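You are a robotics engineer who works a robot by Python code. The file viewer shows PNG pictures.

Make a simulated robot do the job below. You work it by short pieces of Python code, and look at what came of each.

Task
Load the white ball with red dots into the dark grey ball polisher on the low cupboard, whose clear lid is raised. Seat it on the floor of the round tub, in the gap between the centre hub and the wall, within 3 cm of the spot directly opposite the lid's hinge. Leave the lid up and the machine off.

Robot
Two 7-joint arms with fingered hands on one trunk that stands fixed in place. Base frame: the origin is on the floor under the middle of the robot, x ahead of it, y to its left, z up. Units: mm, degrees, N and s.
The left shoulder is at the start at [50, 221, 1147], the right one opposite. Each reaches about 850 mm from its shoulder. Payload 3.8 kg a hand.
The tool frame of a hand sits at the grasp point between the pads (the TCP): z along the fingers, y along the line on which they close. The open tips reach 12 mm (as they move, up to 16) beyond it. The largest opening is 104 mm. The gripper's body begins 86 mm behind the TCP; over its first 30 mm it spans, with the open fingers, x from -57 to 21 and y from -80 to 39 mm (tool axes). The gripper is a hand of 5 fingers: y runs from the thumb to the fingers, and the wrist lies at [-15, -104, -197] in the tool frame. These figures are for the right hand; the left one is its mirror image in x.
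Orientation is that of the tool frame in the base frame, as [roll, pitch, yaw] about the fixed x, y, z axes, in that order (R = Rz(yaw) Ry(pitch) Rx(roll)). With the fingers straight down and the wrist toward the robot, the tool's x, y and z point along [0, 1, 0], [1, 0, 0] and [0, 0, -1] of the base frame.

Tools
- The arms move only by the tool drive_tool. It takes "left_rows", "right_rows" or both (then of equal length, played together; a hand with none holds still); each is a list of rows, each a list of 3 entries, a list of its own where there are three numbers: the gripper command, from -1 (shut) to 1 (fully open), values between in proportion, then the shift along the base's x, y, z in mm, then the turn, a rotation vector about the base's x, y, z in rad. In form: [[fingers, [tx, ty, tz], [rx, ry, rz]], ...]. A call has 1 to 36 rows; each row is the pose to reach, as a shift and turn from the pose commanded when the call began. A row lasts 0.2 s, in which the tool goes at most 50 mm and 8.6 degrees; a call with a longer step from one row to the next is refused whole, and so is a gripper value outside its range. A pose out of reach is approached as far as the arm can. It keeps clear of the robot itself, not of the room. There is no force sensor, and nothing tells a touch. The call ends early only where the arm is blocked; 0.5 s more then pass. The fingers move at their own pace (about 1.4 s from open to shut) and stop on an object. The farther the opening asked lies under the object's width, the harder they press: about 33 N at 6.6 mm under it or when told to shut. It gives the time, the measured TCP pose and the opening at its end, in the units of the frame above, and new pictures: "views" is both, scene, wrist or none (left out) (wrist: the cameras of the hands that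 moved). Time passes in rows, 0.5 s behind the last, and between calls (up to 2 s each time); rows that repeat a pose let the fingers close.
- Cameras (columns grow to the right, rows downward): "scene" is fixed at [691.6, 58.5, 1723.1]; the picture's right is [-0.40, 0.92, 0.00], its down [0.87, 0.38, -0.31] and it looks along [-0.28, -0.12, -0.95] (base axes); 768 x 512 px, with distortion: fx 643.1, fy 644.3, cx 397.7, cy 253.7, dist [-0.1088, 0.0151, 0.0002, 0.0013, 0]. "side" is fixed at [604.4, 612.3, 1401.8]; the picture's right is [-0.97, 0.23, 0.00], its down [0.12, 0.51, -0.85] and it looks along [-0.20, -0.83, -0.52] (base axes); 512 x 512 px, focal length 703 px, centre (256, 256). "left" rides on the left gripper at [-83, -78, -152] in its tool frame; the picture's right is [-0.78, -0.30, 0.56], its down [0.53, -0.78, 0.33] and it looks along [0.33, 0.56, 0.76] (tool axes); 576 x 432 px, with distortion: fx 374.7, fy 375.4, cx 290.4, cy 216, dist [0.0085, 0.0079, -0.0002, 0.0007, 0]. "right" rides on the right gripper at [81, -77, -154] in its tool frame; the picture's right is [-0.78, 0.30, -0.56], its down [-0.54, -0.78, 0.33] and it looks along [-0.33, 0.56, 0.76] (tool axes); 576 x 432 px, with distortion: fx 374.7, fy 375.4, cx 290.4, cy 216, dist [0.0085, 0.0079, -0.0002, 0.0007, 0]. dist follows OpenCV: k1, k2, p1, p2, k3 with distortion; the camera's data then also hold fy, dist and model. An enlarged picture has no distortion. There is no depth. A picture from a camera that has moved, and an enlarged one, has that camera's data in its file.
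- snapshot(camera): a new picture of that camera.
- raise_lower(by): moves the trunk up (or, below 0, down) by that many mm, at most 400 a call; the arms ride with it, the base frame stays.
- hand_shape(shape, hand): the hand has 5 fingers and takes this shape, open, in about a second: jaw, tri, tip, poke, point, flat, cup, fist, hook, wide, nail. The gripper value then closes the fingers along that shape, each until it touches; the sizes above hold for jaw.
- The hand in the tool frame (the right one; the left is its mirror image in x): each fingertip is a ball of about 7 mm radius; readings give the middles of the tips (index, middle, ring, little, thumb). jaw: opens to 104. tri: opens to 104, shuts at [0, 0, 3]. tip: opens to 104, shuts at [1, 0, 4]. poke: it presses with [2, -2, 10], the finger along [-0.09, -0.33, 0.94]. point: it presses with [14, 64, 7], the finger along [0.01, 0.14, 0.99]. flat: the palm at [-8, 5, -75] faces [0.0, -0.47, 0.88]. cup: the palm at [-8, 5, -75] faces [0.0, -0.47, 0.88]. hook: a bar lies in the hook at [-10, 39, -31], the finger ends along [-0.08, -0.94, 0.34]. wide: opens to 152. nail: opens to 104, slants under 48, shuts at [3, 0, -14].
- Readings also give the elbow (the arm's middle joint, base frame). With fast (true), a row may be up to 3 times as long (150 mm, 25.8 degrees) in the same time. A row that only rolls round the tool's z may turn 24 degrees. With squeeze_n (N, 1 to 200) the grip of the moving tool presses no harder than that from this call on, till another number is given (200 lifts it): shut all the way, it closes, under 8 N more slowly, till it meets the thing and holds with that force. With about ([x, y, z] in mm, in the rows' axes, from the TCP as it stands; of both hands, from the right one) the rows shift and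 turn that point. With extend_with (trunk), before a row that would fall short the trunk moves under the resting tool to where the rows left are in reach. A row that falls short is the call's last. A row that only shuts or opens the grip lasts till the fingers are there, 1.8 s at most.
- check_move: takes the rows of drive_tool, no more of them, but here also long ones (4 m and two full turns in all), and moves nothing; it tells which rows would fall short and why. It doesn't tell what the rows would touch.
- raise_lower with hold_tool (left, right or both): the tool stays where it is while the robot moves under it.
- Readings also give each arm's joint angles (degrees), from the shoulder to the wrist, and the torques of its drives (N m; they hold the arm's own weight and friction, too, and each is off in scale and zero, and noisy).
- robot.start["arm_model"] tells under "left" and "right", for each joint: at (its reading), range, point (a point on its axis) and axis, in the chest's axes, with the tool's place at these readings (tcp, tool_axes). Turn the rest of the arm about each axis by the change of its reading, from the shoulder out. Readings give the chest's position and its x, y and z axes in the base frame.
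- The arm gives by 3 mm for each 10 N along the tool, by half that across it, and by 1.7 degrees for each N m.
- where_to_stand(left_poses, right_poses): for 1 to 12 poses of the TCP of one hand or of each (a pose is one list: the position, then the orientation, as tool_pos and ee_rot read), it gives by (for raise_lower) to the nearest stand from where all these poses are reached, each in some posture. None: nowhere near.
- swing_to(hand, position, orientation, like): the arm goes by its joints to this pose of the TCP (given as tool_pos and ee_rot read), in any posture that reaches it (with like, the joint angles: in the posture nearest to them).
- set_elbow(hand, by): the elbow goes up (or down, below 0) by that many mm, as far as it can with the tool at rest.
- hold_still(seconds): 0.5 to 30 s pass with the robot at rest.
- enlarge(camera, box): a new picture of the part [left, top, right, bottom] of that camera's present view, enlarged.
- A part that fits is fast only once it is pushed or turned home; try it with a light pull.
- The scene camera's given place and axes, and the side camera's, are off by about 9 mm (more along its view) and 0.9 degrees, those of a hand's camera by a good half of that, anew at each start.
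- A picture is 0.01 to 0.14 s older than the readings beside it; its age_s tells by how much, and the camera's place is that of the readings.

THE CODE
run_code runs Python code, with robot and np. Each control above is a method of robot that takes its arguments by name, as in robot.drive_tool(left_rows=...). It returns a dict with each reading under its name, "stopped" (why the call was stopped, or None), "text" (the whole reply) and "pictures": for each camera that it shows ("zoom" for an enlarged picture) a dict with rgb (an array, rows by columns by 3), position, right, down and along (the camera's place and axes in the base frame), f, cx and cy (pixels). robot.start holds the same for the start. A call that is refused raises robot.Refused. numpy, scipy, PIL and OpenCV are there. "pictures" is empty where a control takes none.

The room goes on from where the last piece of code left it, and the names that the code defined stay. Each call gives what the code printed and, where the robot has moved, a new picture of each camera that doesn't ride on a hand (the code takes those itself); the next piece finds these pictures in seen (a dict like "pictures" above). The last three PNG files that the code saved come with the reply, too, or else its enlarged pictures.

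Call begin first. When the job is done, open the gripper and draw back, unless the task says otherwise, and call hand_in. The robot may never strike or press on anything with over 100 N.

Request:
begin()

```text
The code runs in /workdir/runs/start0.
t: 0.0
left_tool_pos: [485.6, 210.8, 1113.0]
left_ee_rot: [-179.9, 0.1, 90.1]
left_finger_gap: 103.5
left_shape: jaw
left_fingertips: [[-5.8, 58.6, 3.1], [11.1, 59.8, 4.4], [28.5, 59.8, -0.4], [43.1, 57.1, -19.3], [-0.3, -59.2, 1.6]]
left_joint angles: [69.8, 42.6, -25.0, 118.6, 54.2, -115.2, 41.4]
left_joint torques: [13.29, 2.18, 5.98, 0.94, -0.6, 0.75, -0.11]
left_elbow: [260.5, 410.8, 1065.6]
right_tool_pos: [521.7, -222.3, 1082.1]
right_ee_rot: [179.9, -0.1, 90.0]
right_finger_gap: 103.8
right_shape: jaw
right_fingertips: [[6.5, 57.3, 2.9], [-11.0, 59.6, 3.9], [-28.0, 58.5, 0.3], [-42.2, 57.5, -18.4], [-0.3, -59.1, 2.2]]
right_joint angles: [79.7, 55.2, -45.2, 113.6, -117.7, 96.6, -135.3]
right_joint torques: [12.67, 1.64, 6.11, 1.68, -0.29, -0.61, -0.06]
right_elbow: [235.1, -449.4, 1105.2]
trunk travel left (down, up): [-225.0, 231.0]
chest position: [11.5, 0.7, 1152.5]
chest axes: [[0.99, 0.0004, -0.1411], [-0.0004, 1.0, 0.0], [0.1411, 0.0001, 0.99]]
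at 0 s; pictures: scene, side
```

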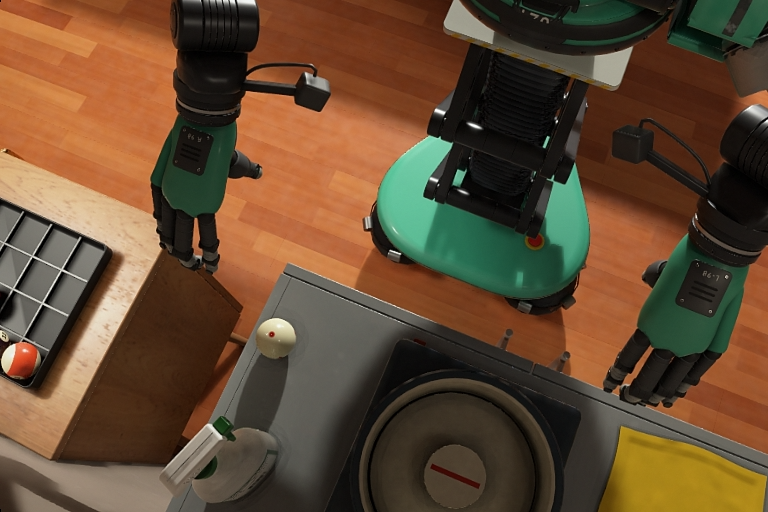

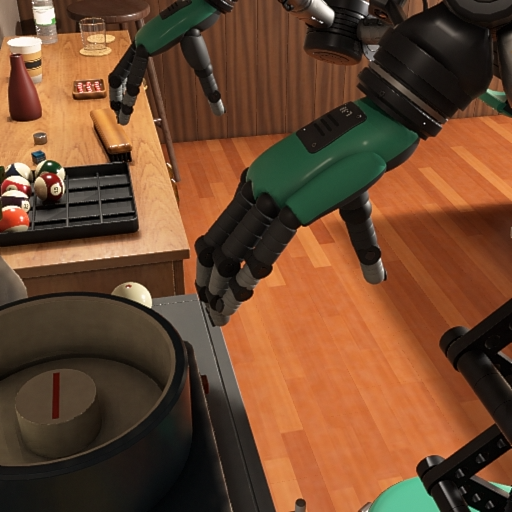

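```python
import numpy as np, cv2
from PIL import Image
print(robot.start.keys())
print(robot.start['arm_model'])
for k,v in robot.start['pictures'].items():
    print(k,{a:b for a,b in v.items() if a!='rgb'})
L=robot.snapshot(camera='left'); R=robot.snapshot(camera='right')
for n,r in (('left',L),('right',R)):
    p=r['pictures'][n]; print(n,{a:b for a,b in p.items() if a!='rgb'})
    Image.fromarray(p['rgb']).save(n+'0.png')
```

```text
dict_keys(['stopped', 'text', 't', 'left_tool_pos', 'left_ee_rot', 'left_finger_gap', 'left_shape', 'left_fingertips', 'left_joint angles', 'left_joint torques', 'left_elbow', 'right_tool_pos', 'right_ee_rot', 'right_finger_gap', 'right_shape', 'right_fingertips', 'right_joint angles', 'right_joint torques', 'right_elbow', 'trunk travel left (down, up)', 'chest position', 'chest axes', 'pictures', 'arm_model'])
{'left': {'at': [69.83, 42.63, -25.04, 118.64, 54.2, -115.17, 41.39], 'range': [[-66.0, 170.0], [-23.0, 147.0], [-147.0, 147.0], [2.0, 144.0], [-164.0, 164.0], [-115.0, 115.0], [-172.0, 172.0]], 'point': [[39.7, 152.1, 0.2], [39.7, 221.1, 0.2], [100.2, 280.4, -22.0], [258.5, 409.7, -51.6], [303.5, 360.1, 34.5], [343.5, 226.7, 208.7], [382.4, 226.8, 169.9]], 'axis': [[0.0, -1.0, 0.0], [0.3446, 0.0, 0.9387], [-0.6907, -0.6773, 0.2535], [0.4302, -0.6666, -0.6088], [-0.1792, 0.5979, -0.7813], [-0.466, -0.751, -0.4678], [-0.708, -0.0006, 0.7063]], 'slides': [False, False, False, False, False, False, False], 'tcp': [474.6, 211.8, 28.1], 'tool_axes': [[-0.0013, 1.0, -0.0004], [0.9901, 0.0013, 0.1404], [0.1404, -0.0003, -0.9901]]}, 'right': {'at': [79.68, 55.23, -45.17, 113.57, -117.7, 96.59, -135.26], 'range': [[-66.0, 170.0], [-23.0, 147.0], [-147.0, 147.0], [2.0, 144.0], [-164.0, 164.0], [-115.0, 115.0], [-172.0, 172.0]], 'point': [[39.7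, -152.1, 0.2], [39.7, -221.1, 0.2], [88.8, -293.1, -8.7], [224.2, -449.0, -12.1], [291.4, -393.1, 53.0], [384.3, -237.2, 182.6], [423.3, -237.1, 143.8]], 'axis': [[0.0, -1.0, 0.0], [-0.179, 0.0, -0.9839], [0.5611, -0.8214, -0.1021], [-0.4428, -0.4021, 0.8014], [0.4166, 0.6992, 0.581], [-0.4972, 0.7103, -0.4983], [0.7082, 0.0004, -0.706]], 'slides': [False, False, False, False, False, False, False], 'tcp': [515.5, -222.1, 2.0], 'tool_axes': [[-0.0003, 1.0, 0.0003], [0.99, 0.0002, 0.1407], [0.1407, 0.0004, -0.99]]}}
scene {'position': array([ 691.6,   58.5, 1723.1]), 'right': array([-0.3975,  0.9176,  0.    ]), 'down': array([ 0.8725,  0.3779, -0.3098]), 'along': array([-0.2843, -0.1231, -0.9508]), 'f': 643.1, 'cx': 397.7, 'cy': 253.7, 'fy': 644.3, 'dist': array([-0.1088,  0.0151,  0.0002,  0.0013,  0.    ]), 'model': 'radial', 'age_s': 0.065}
right {'position': array([ 444.8, -141.2, 1236.6]), 'right': array([ 0.2955, -0.7771,  0.5557]), 'down': array([-0.7776, -0.5335, -0.3326]), 'along': array([ 0.555 , -0.3339, -0.7619]), 'f': 374.7, 'cx': 290.4, 'cy': 216.0, 'fy': 375.4, 'dist': array([ 0.0085,  0.0079, -0.0002,  0.0007,  0.    ]), 'model': 'radial', 'age_s': 0.045}
left {'position': array([ 408.4,  128.3, 1265.8]), 'right': array([-0.2957, -0.7774, -0.5552]), 'down': array([-0.7778,  0.5334, -0.3325]), 'along': array([ 0.5546,  0.3336, -0.7624]), 'f': 374.7, 'cx': 290.4, 'cy': 216.0, 'fy': 375.4, 'dist': array([ 0.0085,  0.0079, -0.0002,  0.0007,  0.    ]), 'model': 'radial', 'age_s': 0.032}
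side {'position': array([ 604.4,  612.3, 1401.8]), 'right': array([-0.9734,  0.229 ,  0.    ]), 'down': array([ 0.1192,  0.5068, -0.8538]), 'along': array([-0.1955, -0.8311, -0.5207]), 'f': 703.4, 'cx': 256.0, 'cy': 256.0, 'age_s': 0.082}
left {'position': array([ 408.4,  128.3, 1265.8]), 'right': array([-0.2957, -0.7774, -0.5552]), 'down': array([-0.7778,  0.5334, -0.3325]), 'along': array([ 0.5546,  0.3336, -0.7624]), 'f': 374.7, 'cx': 290.4, 'cy': 216.0, 'fy': 375.4, 'dist': array([ 0.0085,  0.0079, -0.0002,  0.0007,  0.    ]), 'model': 'radial', 'age_s': 0.032}
right {'position': array([ 444.8, -141.2, 1236.6]), 'right': array([ 0.2955, -0.7771,  0.5557]), 'down': array([-0.7776, -0.5335, -0.3326]), 'along': array([ 0.555 , -0.3339, -0.7619]), 'f': 374.7, 'cx': 290.4, 'cy': 216.0, 'fy': 375.4, 'dist': array([ 0.0085,  0.0079, -0.0002,  0.0007,  0.    ]), 'model': 'radial', 'age_s': 0.045}
at 0 s; pictures: left0.png, right0.png
```

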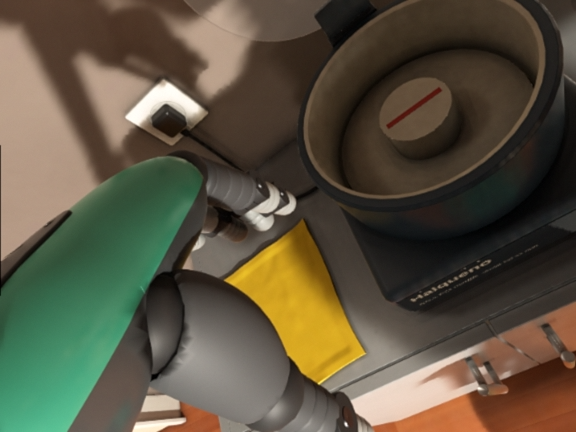

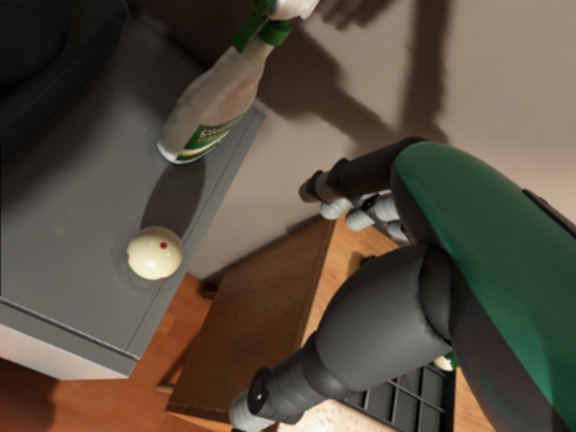

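```python
P0={'scene':robot.start['pictures']['scene'],'side':robot.start['pictures']['side'],'left':L['pictures']['left'],'right':R['pictures']['right']}
def Kd(p):
    K=np.array([[p['f'],0,p['cx']],[0,p.get('fy',p['f']),p['cy']],[0,0,1.]])
    d=np.array(p['dist']) if p.get('dist') is not None else np.zeros(5)
    return K,d
def ray(p,uv):
    K,d=Kd(p)
    x=cv2.undistortPointsIter(np.array([[uv]],float),K,d,None,None,(3,100,1e-9))[0,0]
    v=x[0]*np.array(p['right'])+x[1]*np.array(p['down'])+np.array(p['along'])
    return np.array(p['position'],float),v/np.linalg.norm(v)
def proj(p,X):
    X=np.atleast_2d(X)-np.array(p['position'])
    C=np.stack([X@np.array(p['right']),X@np.array(p['down']),X@np.array(p['along'])],1)
    K,d=Kd(p)
    return cv2.projectPoints(C.reshape(-1,1,3),np.zeros(3),np.zeros(3),K,d)[0].reshape(-1,2)
def tri(obs):
    A=np.zeros((3,3));b=np.zeros(3);rs=[]
    for p,uv in obs:
        o,v=ray(p,uv);M=np.eye(3)-np.outer(v,v);A+=M;b+=M@o;rs.append((o,M))
    X=np.linalg.solve(A,b)
    return X,[round(float(np.linalg.norm(M@(X-o))),1) for o,M in rs]
def onz(p,uv,z):
    o,v=ray(p,uv);return o+v*(z-o[2])/v[2]
print('ball',tri([(P0['scene'],(276,338)),(P0['right'],(155,253)),(P0['side'],(131,300))]))
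print('ball',tri([(P0['scene'],(276,338)),(P0['right'],(155,253))]))
print('hub',tri([(P0['scene'],(455,476)),(P0['left'],(414,108)),(P0['side'],(56,395))]))
z1=robot.enlarge(camera='scene',box=[226,288,326,388])
z2=robot.enlarge(camera='right',box=[100,200,210,310])
z3=robot.enlarge(camera='scene',box=[320,320,620,512])
for i,z in enumerate((z1,z2,z3)):
    Image.fromarray(z['pictures']['zoom']['rgb']).save(f'z{i}.png')
    print({a:b for a,b in z['pictures']['zoom'].items() if a!='rgb'},z['pictures']['zoom']['rgb'].shape)
```

```text
ball (array([ 595.7556735 , -173.05133046,  855.49091638]), [19.4, 12.0, 9.7])
ball (array([ 606.12003601, -180.67121337,  797.19054953]), [7.6, 7.6])
hub (array([671.13421708, 110.09274884, 956.79045039]), [17.6, 15.4, 7.6])
{'position': array([ 691.6,   58.5, 1723.1]), 'right': array([-0.3975,  0.9176,  0.    ]), 'down': array([ 0.8725,  0.3779, -0.3098]), 'along': array([-0.2843, -0.1231, -0.9508]), 'f': 3243.4, 'cx': 1004.1, 'cy': -173.3, 'age_s': 0.065} (512, 768, 3)
{'position': array([ 444.8, -141.2, 1236.6]), 'right': array([ 0.2955, -0.7771,  0.5557]), 'down': array([-0.7776, -0.5335, -0.3326]), 'along': array([ 0.555 , -0.3339, -0.7619]), 'f': 1486.6, 'cx': 824.5, 'cy': 63.2, 'age_s': 0.045} (435, 576, 3)
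{'position': array([ 691.6,   58.5, 1723.1]), 'right': array([-0.3975,  0.9176,  0.    ]), 'down': array([ 0.8725,  0.3779, -0.3098]), 'along': array([-0.2843, -0.1231, -0.9508]), 'f': 1602.2, 'cx': 197.7, 'cy': -157.6, 'age_s': 0.065} (512, 768, 3)
at 0 s; pictures: z0.png, z1.png, z2.png
```

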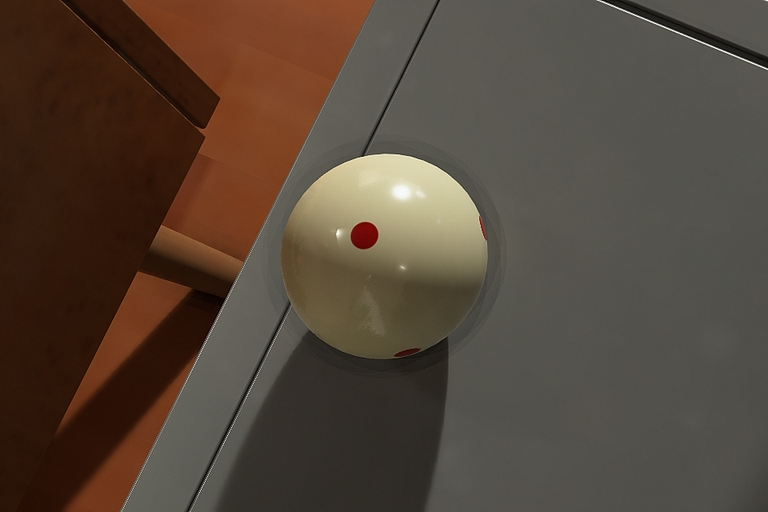

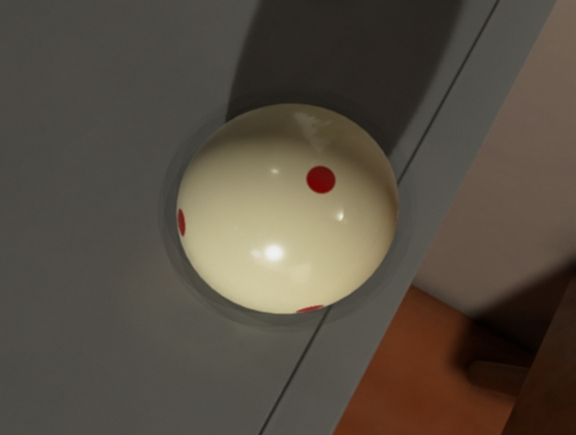

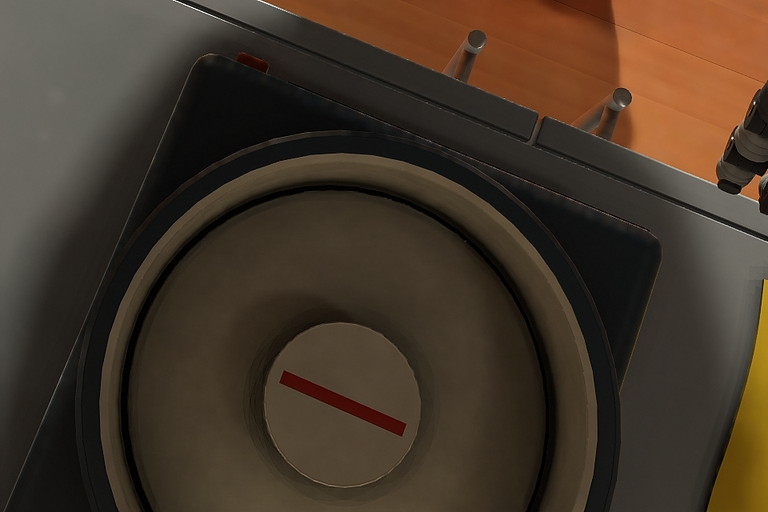

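```python
def ballfit(p,seed,show=None):
    im=p['rgb'].astype(float)
    g=cv2.GaussianBlur(im,(0,0),1.0)
    s=g[...,0]+g[...,1]-1.3*g[...,2]
    cx,cy,r=seed
    pts=[]
    for a in np.linspace(0,2*np.pi,90,endpoint=False):
        rr=np.arange(r*0.85,r*1.15,0.25)
        xs=cx+rr*np.cos(a);ys=cy+rr*np.sin(a)
        v=cv2.remap(s.astype(np.float32),xs[None].astype(np.float32),ys[None].astype(np.float32),cv2.INTER_LINEAR)[0]
        d=np.gradient(v);i=np.argmin(d);pts.append((xs[i],ys[i]))
    V=np.array([ray(p,q)[1] for q in pts])
    keep=np.ones(len(V),bool)
    for it in range(6):
        n=np.linalg.lstsq(V[keep],np.ones(keep.sum()),rcond=None)[0]
        c=n/np.linalg.norm(n);ang=np.arccos(np.clip(V@c,-1,1));al=np.median(ang[keep])
        e=abs(ang-al);keep=e<max(2.5*np.median(e),1e-4)
    return c,al,keep.sum()
for z,seed in ((z1,(385,256,103)),(z2,(288,209,107))):
    p=z['pictures']['zoom'];c,al,n=ballfit(p,seed)
    print(c,al,n,p['position']+c*28.575/np.sin(al))
z1=robot.enlarge(camera='left',box=[270,0,576,260])
z2=robot.enlarge(camera='side',box=[0,250,262,512])
z3=robot.enlarge(camera='side',box=[0,130,150,280])
for i,z in enumerate((z1,z2,z3)):
    Image.fromarray(z['pictures']['zoom']['rgb']).save(f'z{i}.png')
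    print({a:b for a,b in z['pictures']['zoom'].items() if a!='rgb'},z['pictures']['zoom']['rgb'].shape)
```

```text
[-0.0905461  -0.24204913 -0.96602982] 0.030532934455480287 79 [ 606.84703228 -168.06285419  818.87666711]
[ 0.34977293 -0.09952314 -0.93153317] 0.06580465034649421 74 [ 596.7950083  -184.4481175   831.79911298]
{'position': array([ 408.4,  128.3, 1265.8]), 'right': array([-0.2957, -0.7774, -0.5552]), 'down': array([-0.7778,  0.5334, -0.3325]), 'along': array([ 0.5546,  0.3336, -0.7624]), 'f': 630.5, 'cx': 90.5, 'cy': 361.2, 'age_s': 0.032} (435, 576, 3)
{'position': array([ 604.4,  612.3, 1401.8]), 'right': array([-0.9734,  0.229 ,  0.    ]), 'down': array([ 0.1192,  0.5068, -0.8538]), 'along': array([-0.1955, -0.8311, -0.5207]), 'f': 1374.5, 'cx': 500.3, 'cy': 11.7, 'age_s': 0.082} (512, 512, 3)
{'position': array([ 604.4,  612.3, 1401.8]), 'right': array([-0.9734,  0.229 ,  0.    ]), 'down': array([ 0.1192,  0.5068, -0.8538]), 'along': array([-0.1955, -0.8311, -0.5207]), 'f': 2400.8, 'cx': 873.8, 'cy': 430.1, 'age_s': 0.082} (512, 512, 3)
at 0 s; pictures: z0.png, z1.png, z2.png
```

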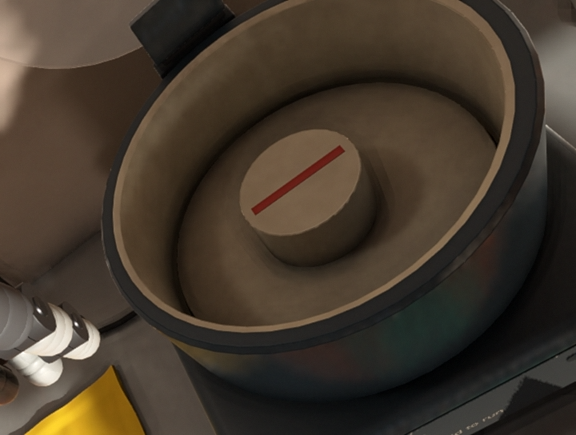

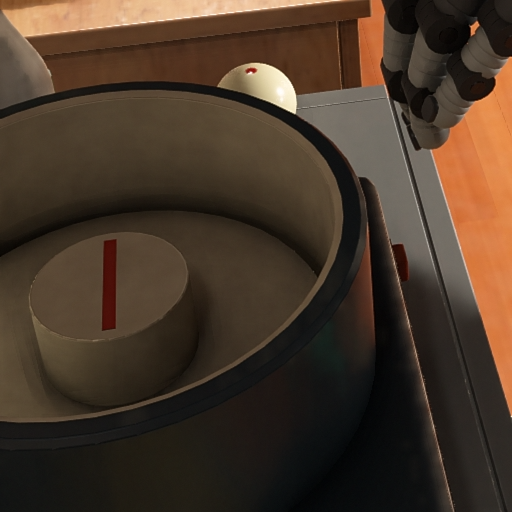

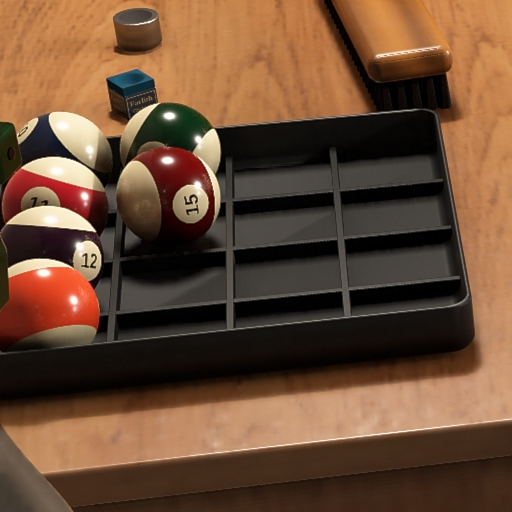

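```python
from scipy.spatial.transform import Rotation as Rot
state=dict(robot.start)
def upd(r):
    global state
    for k,v in r.items():
        if k not in('pictures',): state[k]=v
    return r
def pose(h):
    return np.array(state[h+'_tool_pos'],float),Rot.from_euler('xyz',state[h+'_ee_rot'],degrees=True)
grip={'left':1.0,'right':1.0}
def rows_to(h,pos=None,R=None,g=None,step=30,astep=6,hold=1):
    p0,R0=pose(h)
    d=np.zeros(3) if pos is None else np.array(pos,float)-p0
    rv=np.zeros(3) if R is None else (R*R0.inv()).as_rotvec()
    n=max(1,int(np.ceil(np.linalg.norm(d)/step)),int(np.ceil(np.degrees(np.linalg.norm(rv))/astep)))
    g=grip[h] if g is None else g
    rows=[[float(g),(d*i/n).tolist(),(rv*i/n).tolist()] for i in range(1,n+1)]
    return rows+[rows[-1]]*hold
def brief(h):
    print(h,'pos',state[h+'_tool_pos'],'rot',state[h+'_ee_rot'],'gap',state[h+'_finger_gap'],'elbow',state[h+'_elbow'],'q',state[h+'_joint angles'],'stopped',state['stopped'])
def move(h,pos=None,R=None,g=None,step=30,astep=6,hold=1,**kw):
    rows=rows_to(h,pos,R,g,step,astep,hold)
    if g is not None: grip[h]=g
    r=upd(robot.drive_tool(**{h+'_rows':rows},**kw));brief(h);return r
def check(h,pos=None,R=None):
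    r=robot.check_move(**{h+'_rows':rows_to(h,pos,R,hold=0)});print(r['text'])
def E(r,p,y): return Rot.from_euler('xyz',[r,p,y],degrees=True)
views={'left':[P0['left']],'right':[P0['right']]}
def snap(h,name=None):
    p=robot.snapshot(camera=h)['pictures'][h]
    if h in views:
        p['tool']=pose(h);views[h].append(p);print('view',h,len(views[h])-1)
    Image.fromarray(p['rgb']).save(name or f'{h}{len(views.get(h,[]))}.png');return p
P0['left']['tool']=pose('left');P0['right']['tool']=pose('right')
check('left',[485,260,1230],E(180,0,60))
check('right',[500,-200,1200],E(180,0,140))
```

```text
every row is in reach
left fingertips at the last pose, as now bent (base frame): [[532.0, 227.0, 1227.0], [541.0, 241.0, 1226.0], [550.0, 255.0, 1230.0], [555.0, 270.0, 1249.0], [433.0, 291.0, 1228.0]]
right hand would fall short: row 7, 8, 9 (row 7: joint 7 at its end (1 is at the shoulder); short by 4.0 mm and 2.0 degrees; another posture of the arm reaches the last pose; with extend_with the robot looks for a place from which the rows are in reach)
right fingertips at the last pose, as now bent (base frame): [[533.0, -151.0, 1196.0], [546.0, -162.0, 1195.0], [559.0, -173.0, 1199.0], [570.0, -184.0, 1218.0], [462.0, -245.0, 1198.0]]
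at 0 s; pictures: scene, side
```

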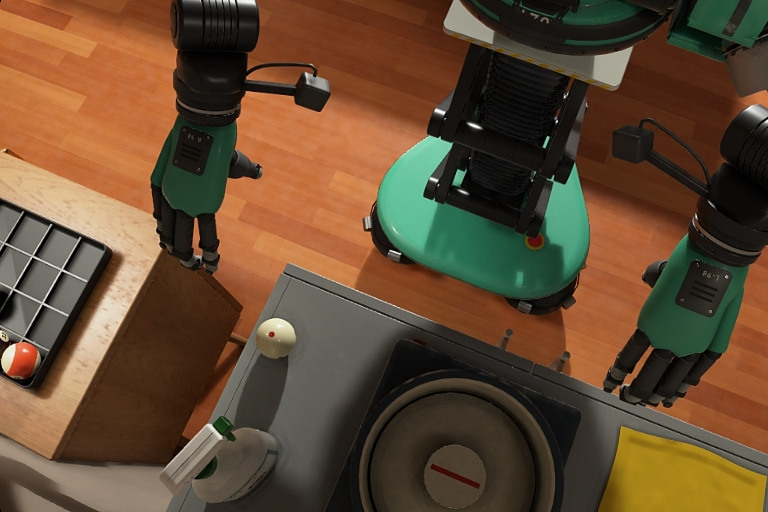

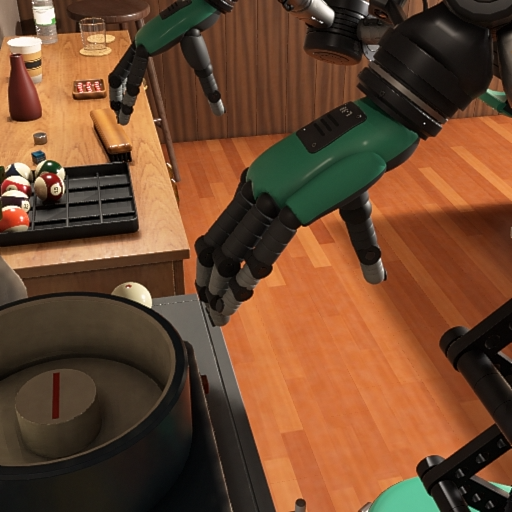

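```python
move('left',[485,260,1230],E(180,0,60))
snap('left','a.png')
move('right',[500,-170,1170],E(180,0,120))
snap('right','b.png')
```

```text
left pos [484.9, 261.9, 1227.4] rot [180.0, 0.0, 59.7] gap 103.5 elbow [238.5, 444.6, 1163.3] q [95.5, 53.0, -35.2, 95.7, 86.1, -106.3, 8.8] stopped None
view left 1
right pos [499.3, -169.7, 1171.1] rot [-179.8, -0.1, 120.2] gap 103.8 elbow [265.6, -422.1, 1143.4] q [90.0, 46.3, -40.6, 104.2, -100.4, 99.6, -160.1] stopped None
view right 1
at 3 s; pictures: scene, side, a.png, b.png
```

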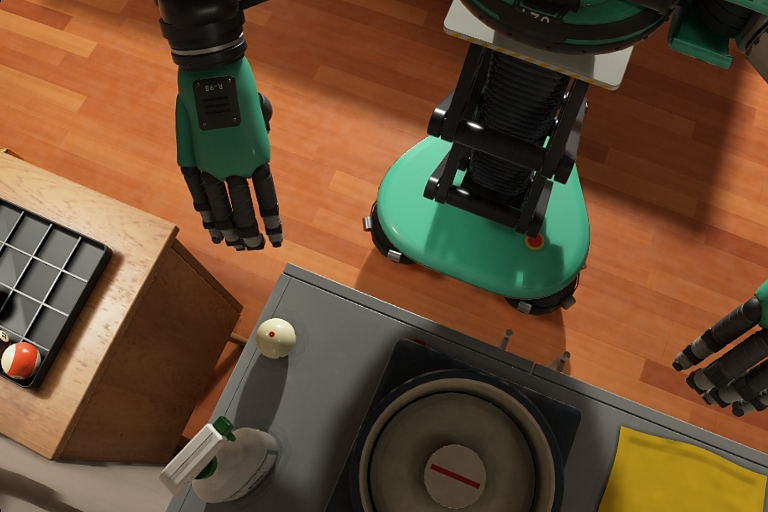

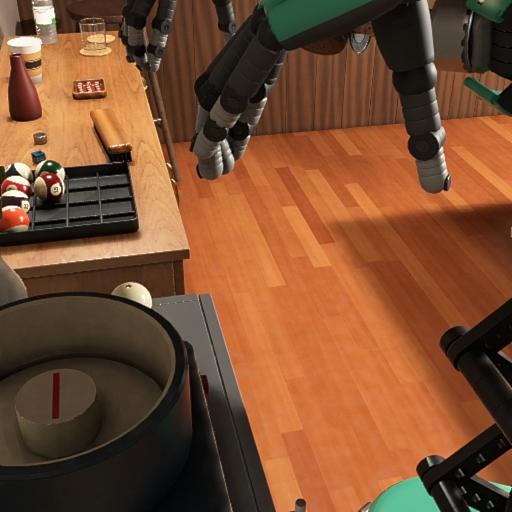

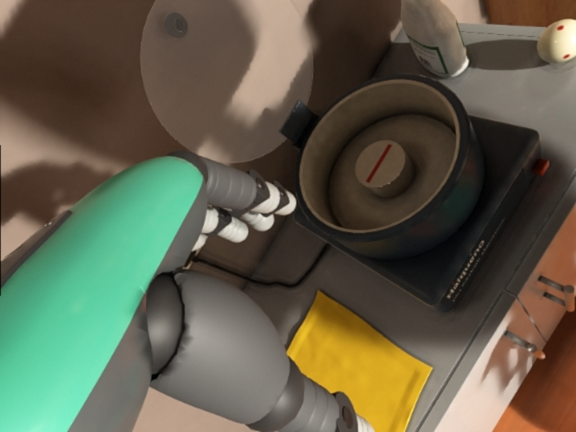

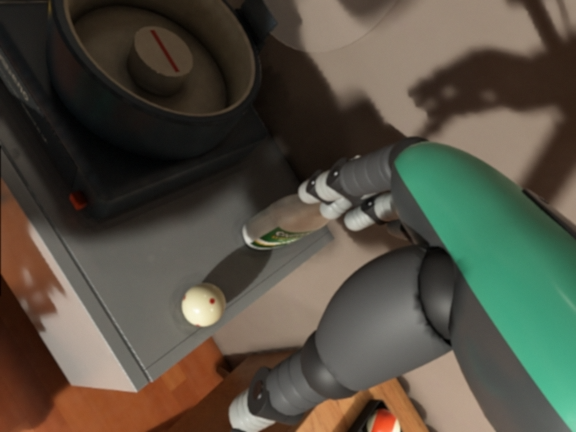

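```python
Z={}
def zoom(cam,box,name):
    p=robot.enlarge(camera=cam,box=box)['pictures']['zoom'];p['cam']=cam
    if cam in('left','right'): p['tool']=pose(cam)
    Z[name]=p;Image.fromarray(p['rgb']).save(name+'.png');return p
zoom('left',[270,60,510,270],'L1tub')
zoom('right',[40,0,290,170],'R1tub')
zoom('right',[100,240,280,400],'R1ball')
```

```text
at 3 s; pictures: L1tub.png, R1tub.png, R1ball.png
```

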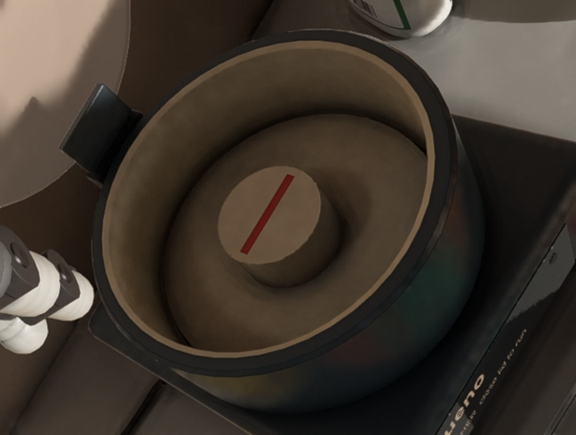

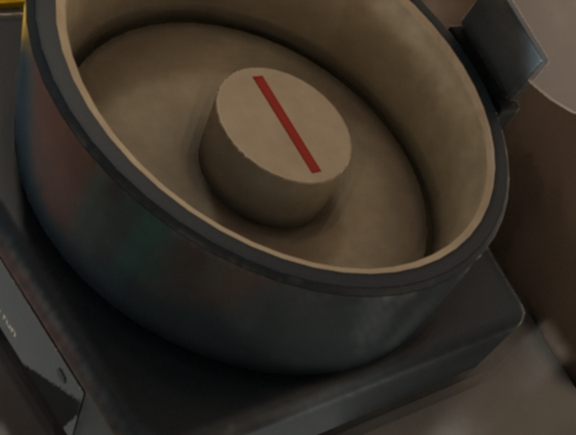

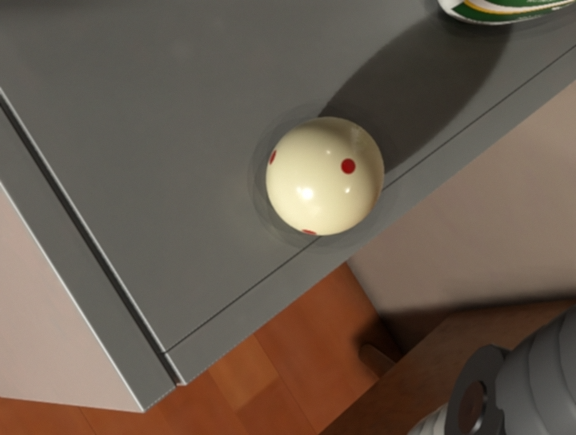

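```python
zoom('left',[476,0,576,80],'L1ball')
check('left',[620,330,1170],E(180,0,25))
check('right',[520,-60,1150],E(180,0,110))
```

```text
every row is in reach
left fingertips at the last pose, as now bent (base frame): [[638.0, 274.0, 1170.0], [654.0, 280.0, 1169.0], [670.0, 287.0, 1173.0], [682.0, 296.0, 1192.0], [594.0, 382.0, 1171.0]]
every row is in reach
right fingertips at the last pose, as now bent (base frame): [[574.0, -34.0, 1146.0], [581.0, -50.0, 1145.0], [586.0, -66.0, 1149.0], [589.0, -81.0, 1168.0], [466.0, -80.0, 1146.0]]
at 3 s; pictures: scene, side, L1ball.png
```

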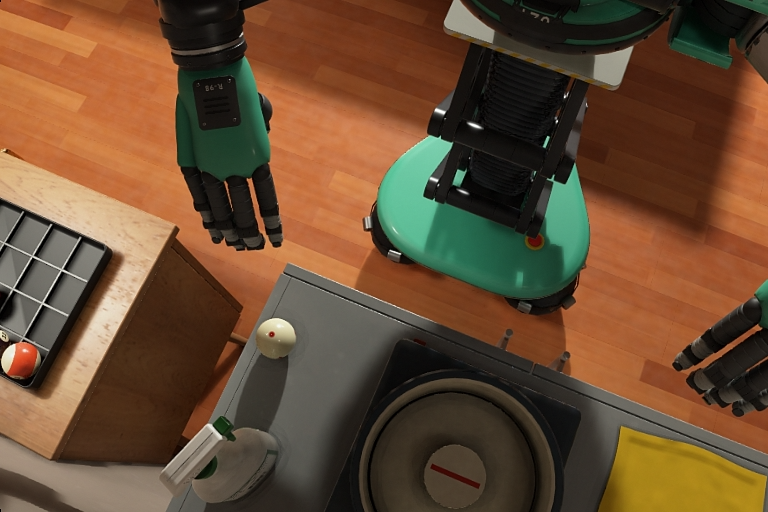

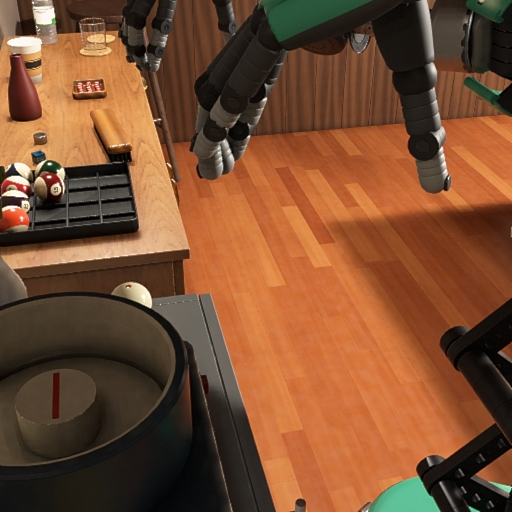

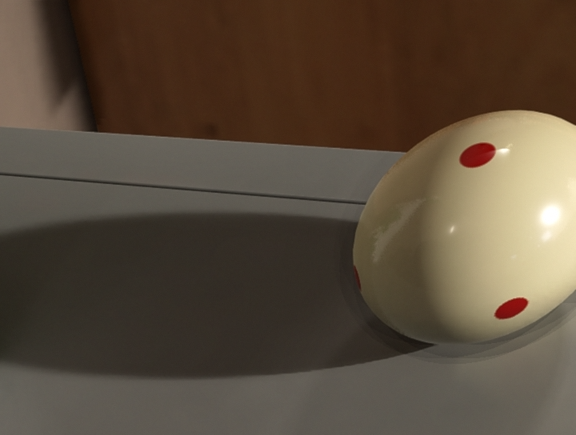

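```python
move('left',[600,340,1190],E(180,0,25))
snap('left','a.png')
move('right',[520,-60,1150],E(180,0,110))
snap('right','b.png')
```

```text
left pos [598.4, 338.1, 1194.8] rot [-180.0, 0.0, 25.3] gap 103.5 elbow [296.3, 360.9, 1225.6] q [110.3, 32.5, -41.9, 31.1, 82.2, -109.8, -58.2] stopped None
view left 2
right pos [520.5, -61.9, 1150.6] rot [-180.0, 0.3, 109.9] gap 103.6 elbow [317.1, -349.7, 1153.9] q [95.1, 30.7, -52.1, 101.0, -113.6, 99.8, -140.7] stopped None
view right 2
at 7 s; pictures: scene, side, a.png, b.png
```

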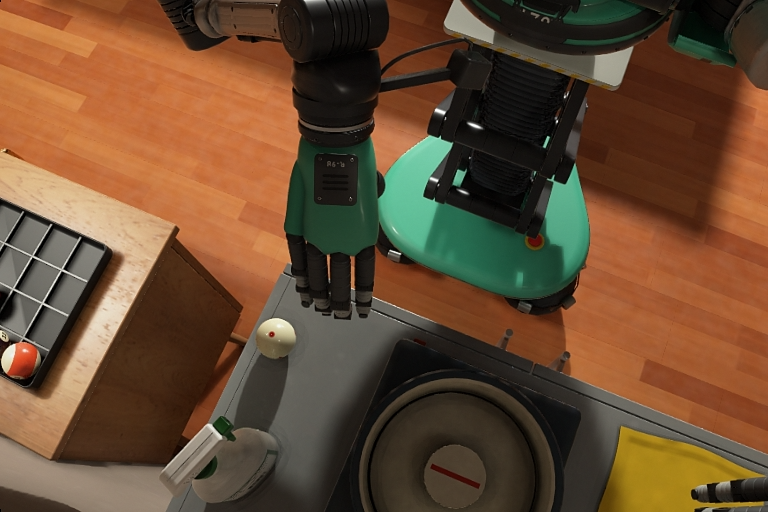

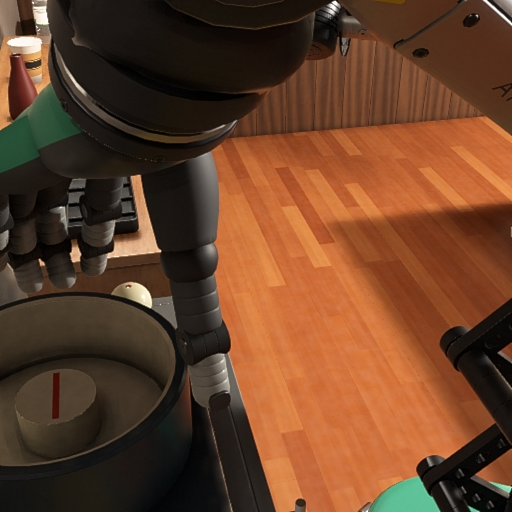

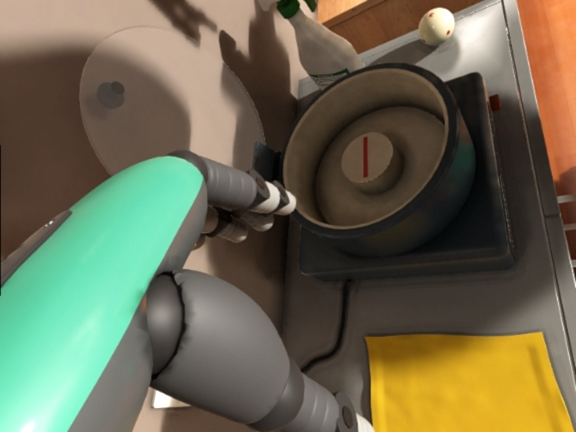

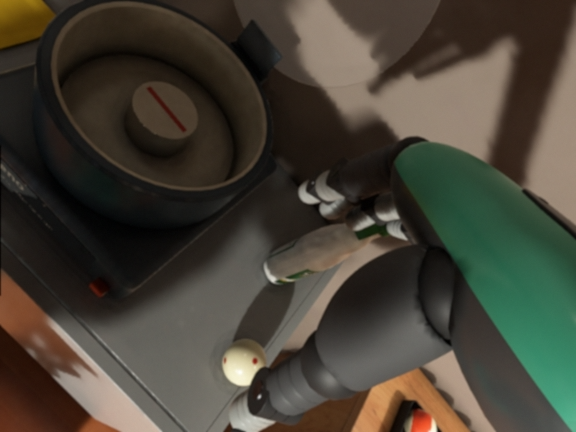

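```python
zoom('left',[400,0,480,60],'L2ball')
zoom('right',[200,325,300,400],'R2ball')
zoom('left',[240,50,510,270],'L2tub')
zoom('right',[20,0,300,230],'R2tub')
zoom('scene',[226,288,326,388],'Sball')
zoom('scene',[320,320,620,512],'Stub')
zoom('side',[0,250,262,512],'Dtub')
def redblobs(p,minA=15):
    im=p['rgb'].astype(float)
    m=((im[...,0]>1.9*im[...,1]+5)&(im[...,0]>1.9*im[...,2])&(abs(im[...,1]-im[...,2])<14)&(im[...,0]>50)).astype(np.uint8)
    n,l,s,c=cv2.connectedComponentsWithStats(m)
    out=[]
    for i in range(1,n):
        if s[i,4]>=minA:
            yx=np.argwhere(l==i)[:,::-1].astype(float);mu=yx.mean(0)
            w,v=np.linalg.eigh(np.cov(yx.T));a=v[:,1];t=(yx-mu)@a
            hl=np.sqrt(3*w[1])
            out.append((int(s[i,4]),mu.round(1),(mu-a*hl).round(1),(mu+a*hl).round(1)))
    return out
for k,p in Z.items():
    print(k,redblobs(p,40))
W=np.zeros((435*2,576*2,3),np.uint8)
for i,k in enumerate(['L2ball','R2ball','L2tub','R2tub']):
    im=Z[k]['rgb'];W[i//2*435:i//2*435+im.shape[0],i%2*576:i%2*576+im.shape[1]]=im
Image.fromarray(W).save('w.png')
```

```text
L1tub [(650, array([266.7, 213.7]), array([290.3, 175.1]), array([243. , 252.3]))]
R1tub [(863, array([286.5, 123.7]), array([257.1,  76.3]), array([315.8, 171.1]))]
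R1ball [(122, array([347.8, 165.8]), array([346.5, 160.2]), array([349.1, 171.3]))]
L1ball [(569, array([477. , 154.8]), array([491.2, 149.1]), array([462.8, 160.4])), (390, array([510.8, 308.1]), array([523.9, 301.7]), array([497.7, 314.4]))]
L2ball [(416, array([225.6, 109.4]), array([233.8,  98.6]), array([217.5, 120.2])), (485, array([349.3, 234.4]), array([357. , 221.3]), array([341.5, 247.5])), (209, array([172.4, 290.1]), array([164.2, 281.7]), array([180.7, 298.4]))]
R2ball [(292, array([142.6, 205.9]), array([144.4, 192.1]), array([140.8, 219.7])), (747, array([316. , 208.7]), array([316.7, 193.7]), array([315.3, 223.7]))]
L2tub [(134, array([529.5, 101.2]), array([524.3,  87.4]), array([534.6, 115. ])), (619, array([270.4, 211.3]), array([270.3, 172.3]), array([270.6, 250.4]))]
R2tub [(800, array([298.9, 205.5]), array([264.5, 164.3]), array([333.4, 246.7]))]
Sball [(543, array([364. , 235.3]), array([373.2, 227.9]), array([354.7, 242.7])), (44, array([406.2, 352.3]), array([414.7, 349.9]), array([397.8, 354.7]))]
Stub [(1739, array([342.6, 402.9]), array([403.5, 429.7]), array([281.6, 376.1]))]
Dtub [(1161, array([109. , 285.5]), array([109.7, 240.9]), array([108.3, 330.1]))]
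at 7 s; pictures: Stub.png, Dtub.png, w.png
```

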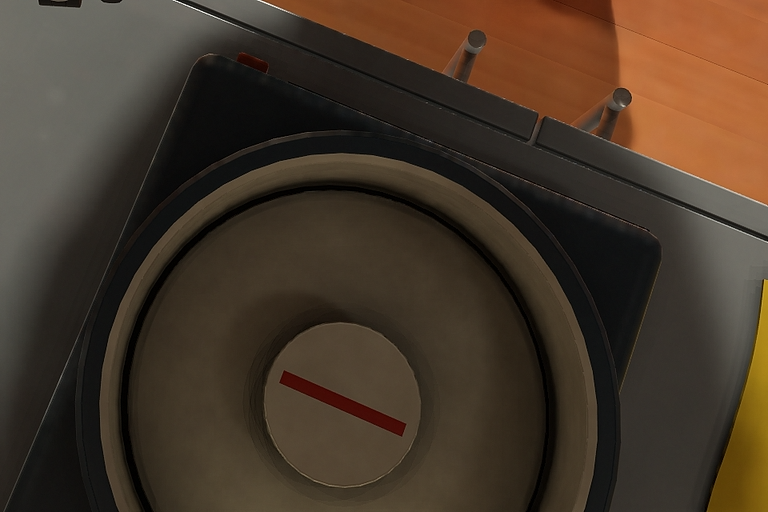

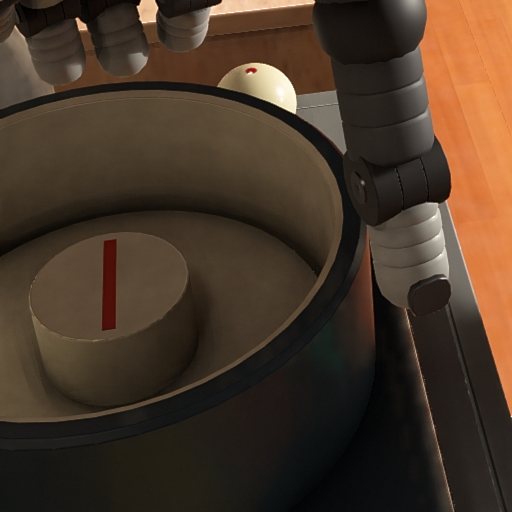

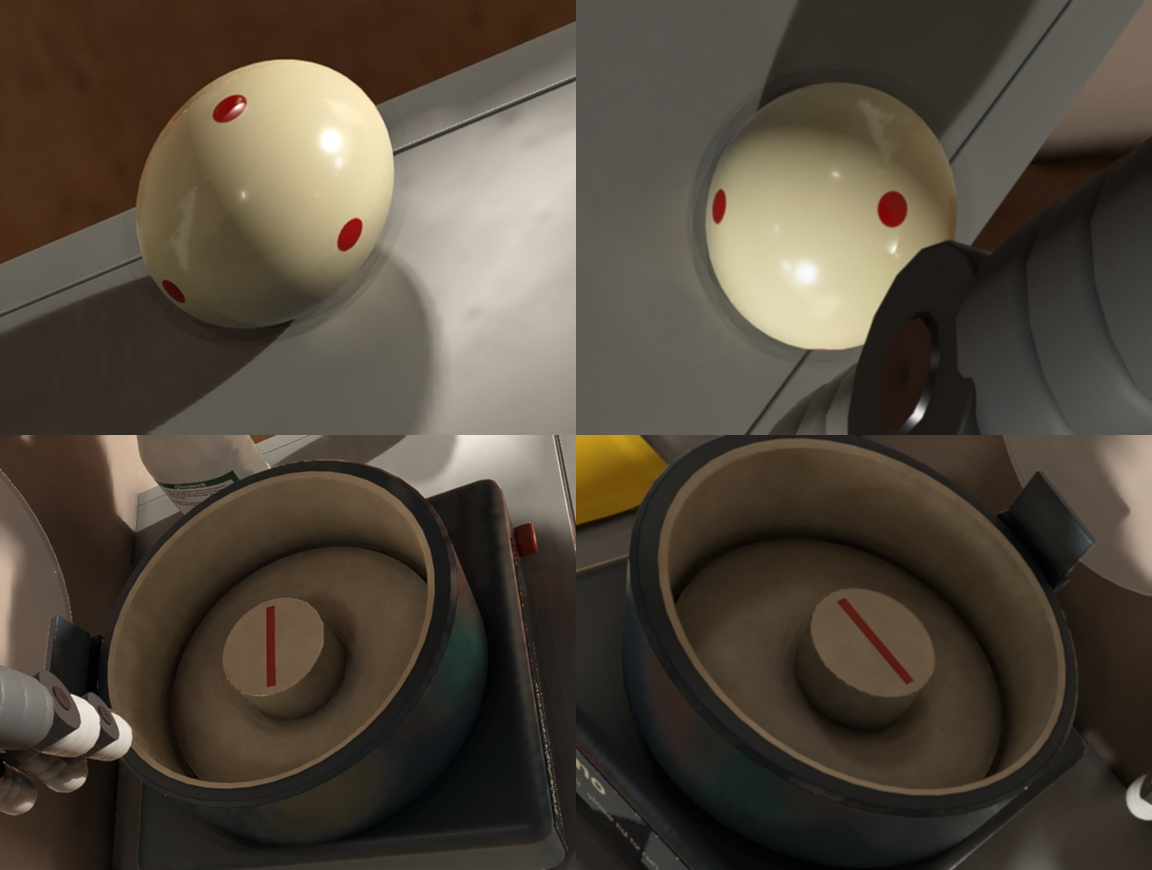

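```python
from scipy.optimize import least_squares
def mk(base,cam,f,cx,cy):
    p={k:base[k] for k in('position','right','down','along')};p.update(f=f,cx=cx,cy=cy,cam=cam);return p
Z['R0ball']=mk(P0['right'],'right',1486.6,824.5,63.2)
Z['L0tub']=mk(P0['left'],'left',630.5,90.5,361.2)
obs=[('A','L1tub',(290.3,175.1)),('B','L1tub',(243,252.3)),('B','R1tub',(257.1,76.3)),('A','R1tub',(315.8,171.1)),
('A','L2tub',(270.3,171.5)),('B','L2tub',(270.6,250.4)),('B','R2tub',(264.5,164.3)),('A','R2tub',(333.4,246.7)),
('A','Stub',(281.6,376.1)),('B','Stub',(403.5,429.7)),('A','Dtub',(109.7,240)),('B','Dtub',(108.3,330)),
('A','L0tub',(343,148)),('B','L0tub',(254,212)),
('T','R1ball',(347.8,165.8)),('T','L1ball',(477,154.8)),('T','L2ball',(229.5,108)),('T','R2ball',(316,208.7)),('T','Sball',(364,235.3)),('T','R0ball',(320.5,179.5)),('T','Dtub',(251,70.5)),
('U','L1ball',(510.8,308.1)),('U','L2ball',(349.3,234.4)),('U','R2ball',(142.6,205.9)),('U','R0ball',(181.5,222)),('U','R1ball',(272,157))]
balls={}
for k,seed in (('Sball',(385,256,103)),('R1ball',(325,176,59)),('L2ball',(265,194,131)),('R2ball',(255,216,129))):
    c,al,n=ballfit(Z[k],seed);balls[k]=(c,al);print(k,al,n,Z[k]['position']+c*28.575/np.sin(al))
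balls['R0ball']=(np.array([0.34977293,-0.09952314,-0.93153317]),0.0658046)
for k,(c,al) in balls.items():
    obs.append(('C',k,tuple(proj(Z[k],Z[k]['position']+c*500)[0])))
cams=['left','right','scene','side']
def corr(p,x6):
    M=np.stack([p['right'],p['down'],p['along']],1).astype(float)
    q=dict(p);q['position']=np.array(p['position'])+M@x6[:3]
    M2=M@Rot.from_rotvec(np.radians(x6[3:])).as_matrix()
    q['right'],q['down'],q['along']=M2.T
    return q
names=sorted(set(o[0] for o in obs))
X0={n:tri([(Z[k],uv) for m,k,uv in obs if m==n])[0] for n in names}
sig={'left':[3,3,4,.33,.33,.33],'right':[3,3,4,.33,.33,.33],'scene':[5,5,9,.55,.55,.55],'side':[5,5,9,.55,.55,.55]}
def unpack(x):
    return {c:x[6*i:6*i+6] for i,c in enumerate(cams)},{n:x[24+3*i:27+3*i] for i,n in enumerate(names)}
def res(x):
    C,X=unpack(x);r=[]
    for n,k,uv in obs:
        p=corr(Z[k],C[Z[k]['cam']]);d=np.linalg.norm(X[n]-p['position'])
        r+=list((proj(p,X[n])[0]-uv)/p['f']*d/0.8)
    for k,(c,al) in balls.items():
        p=corr(Z[k],C[Z[k]['cam']]);r.append((np.linalg.norm(X['C']-p['position'])-28.575/np.sin(al))/12)
    r.append((np.linalg.norm(X['T']-X['C'])-28.7)/0.5);r.append((np.linalg.norm(X['U']-X['C'])-28.7)/0.5)
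    r.append((X['A'][2]-X['B'][2])/0.3)
    for c in cams: r+=list(C[c]/np.array(sig[c]))
    return np.array(r)
s=least_squares(res,np.concatenate([np.zeros(24)]+[X0[n] for n in names]))
C,X=unpack(s.x);np.set_printoptions(precision=2,suppress=True)
cov=np.linalg.inv(s.jac.T@s.jac);sd=unpack(np.sqrt(np.diag(cov)))
print(s.cost);print(C);print(X);print(sd[1]);print(s.fun)
```

```text
Sball 0.030526027309764843 80 [ 606.82760744 -168.11701417  818.6728847 ]
R1ball 0.05333634699735584 73 [ 598.23971985 -183.70238763  831.21989169]
L2ball 0.03741979496146416 77 [ 582.32938065 -175.07924848  824.27427945]
R2ball 0.05349187454272442 70 [ 597.75876118 -183.51409901  832.08112291]
31.233629964392893
{'left': array([-7.22, -1.68,  4.91,  0.26, -0.87,  0.27]), 'right': array([ 0.81,  0.43,  5.1 , -0.35, -0.19,  0.22]), 'scene': array([-3.67, -2.18, -5.94,  0.65, -0.46,  0.91]), 'side': array([-1.68,  4.81,  0.48, -1.09, -0.23, -0.15])}
{'A': array([678.32,  80.39, 945.06]), 'B': array([678.57, 140.72, 944.98]), 'C': array([ 599.54, -186.69,  822.68]), 'T': array([ 599.44, -186.9 ,  851.5 ]), 'U': array([ 581.48, -164.51,  822.94])}
{'A': array([0.81, 0.77, 2.78]), 'B': array([0.84, 0.73, 2.79]), 'C': array([1.02, 0.88, 2.98]), 'T': array([1.01, 0.91, 2.97]), 'U': array([0.98, 0.87, 3.05])}
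[ 1.35  1.1   1.34  1.13 -0.56 -0.87 -0.16  0.33 -0.16 -0.25  0.06 -0.16
  0.72  0.47  0.71  0.8  -0.03  0.07 -0.02  0.31  0.1   0.39 -0.13 -0.39
 -1.57 -0.68 -0.69 -1.25 -0.12  1.58 -0.18  1.37 -0.45 -0.88  0.02 -0.36
 -0.11 -0.37  0.07 -0.82 -0.02  0.15  0.03  1.22 -0.09 -1.21 -0.   -0.63
 -0.06 -0.84 -0.07  1.18  0.05 -0.09 -0.23  1.2   0.   -0.69 -0.14 -0.86
 -0.06 -1.03  0.57  0.32  0.75  0.43  0.43  0.25 -0.2   0.28 -2.41 -0.56
  1.23  0.79 -2.62  0.82  0.27  0.14  1.27 -1.07 -0.58  0.66 -0.73 -0.44
 -0.66  1.18 -0.84  1.65 -0.34  0.96  0.05 -1.98 -0.41 -0.28]
at 7 s; pictures: none, as the robot has not moved
```

```python
def cz(k): return corr(Z[k],C[Z[k]['cam']])
hub=(X['A']+X['B'])/2
def circfit(pts,z0,r0,free=True):
    def f(x):
        return [np.hypot(*(onz(cz(k),uv,x[2])[:2]-x[:2]))-x[3] for k,uv in pts]+([] if free else list((x[:2]-hub[:2])*3))
    s=least_squares(f,[hub[0],hub[1],z0,r0]);print(s.x,np.round(s.fun,1));return s.x
# boundary between dark rim and tan liner
rim=[('R2tub',(82,130)),('R2tub',(205,4)),('R2tub',(488,240)),('R2tub',(358,356)),('R2tub',(200,305)),('R2tub',(400,80)),
('L2tub',(108,250)),('L2tub',(212,352)),('L2tub',(434,150)),('L2tub',(340,37)),('L1tub',(102,245)),('L1tub',(222,357)),('L1tub',(434,165)),('L1tub',(320,40)),
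('R1tub',(350,274)),('R1tub',(495,165)),('Stub',(345,153)),('Stub',(99,410)),('Stub',(598,420)),('Dtub',(140,89)),('Dtub',(343,215))]
rimc=circfit(rim,1000,115)
fl=[('R2tub',(220,103)),('R2tub',(425,290)),('R2tub',(110,150)),('L2tub',(350,112)),('L2tub',(172,270)),('L1tub',(335,114)),('L1tub',(163,270)),('R1tub',(180,22)),('R1tub',(427,230)),('Stub',(335,190)),('Stub',(130,410)),('Stub',(545,410)),('Dtub',(170,210))]
flc=circfit(fl,910,110,False)
print('hub r',[np.hypot(*(onz(cz('Stub'),uv,hub[2])[:2]-hub[:2])) for uv in((264,404),(421,404),(342,322),(342,486))])
print('outer r',[np.hypot(*(onz(cz('Stub'),uv,rimc[2])[:2]-hub[:2])) for uv in((76,410),(620,420),(345,130))])
print('hinge top corners',tri([(cz('L1tub'),(101,84)),(cz('R2tub'),(518,104))]),tri([(cz('L1tub'),(60,149)),(cz('R2tub'),(462,37))]))
def overlay(k,circs,name):
    p=cz(k);im=p['rgb'].copy()
    for (x,y,z,r) in circs:
        a=np.linspace(0,2*np.pi,90);q=proj(p,np.stack([x+r*np.cos(a),y+r*np.sin(a),z+0*a],1))
        for u in q: cv2.circle(im,(int(round(u[0])),int(round(u[1]))),1,(0,255,255),-1)
    return im
W=np.zeros((435*2,576*2,3),np.uint8)
for i,k in enumerate(['L1tub','R1tub','L2tub','R2tub']):
    im=overlay(k,[rimc,flc,(*hub,38),(hub[0],hub[1],flc[2],38)],k);W[i//2*435:i//2*435+im.shape[0],i%2*576:i%2*576+im.shape[1]]=im
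Image.fromarray(W).save('w.png')
```

```text
[677.91 110.59 977.43 109.72] [-0.2 -0.2 -1.  -2.1 -2.8 -4.9  1.3  0.8  1.   0.5  2.4 -0.2  0.2  2.
  0.9  0.1 -0.2  0.5  0.3  0.8  0.7]
[678.56 110.76 902.9  101.36] [-0.1 -0.6  0.5 -0.6  0.4  0.6  2.4 -1.3 -0.5  0.4 -1.  -0.2 -0.1  0.3
  0.6]
hub r [np.float64(36.060076739552095), np.float64(36.34061590121759), np.float64(35.890336239661), np.float64(35.60149285126089)]
outer r [np.float64(120.20334450217469), np.float64(119.85636589891133), np.float64(120.63729308635945)]
hinge top corners (array([ 812.34,   83.93, 1013.13]), [0.7, 0.7]) (array([ 815.95,  138.23, 1009.52]), [2.1, 2.1])
at 7 s; pictures: w.png
```

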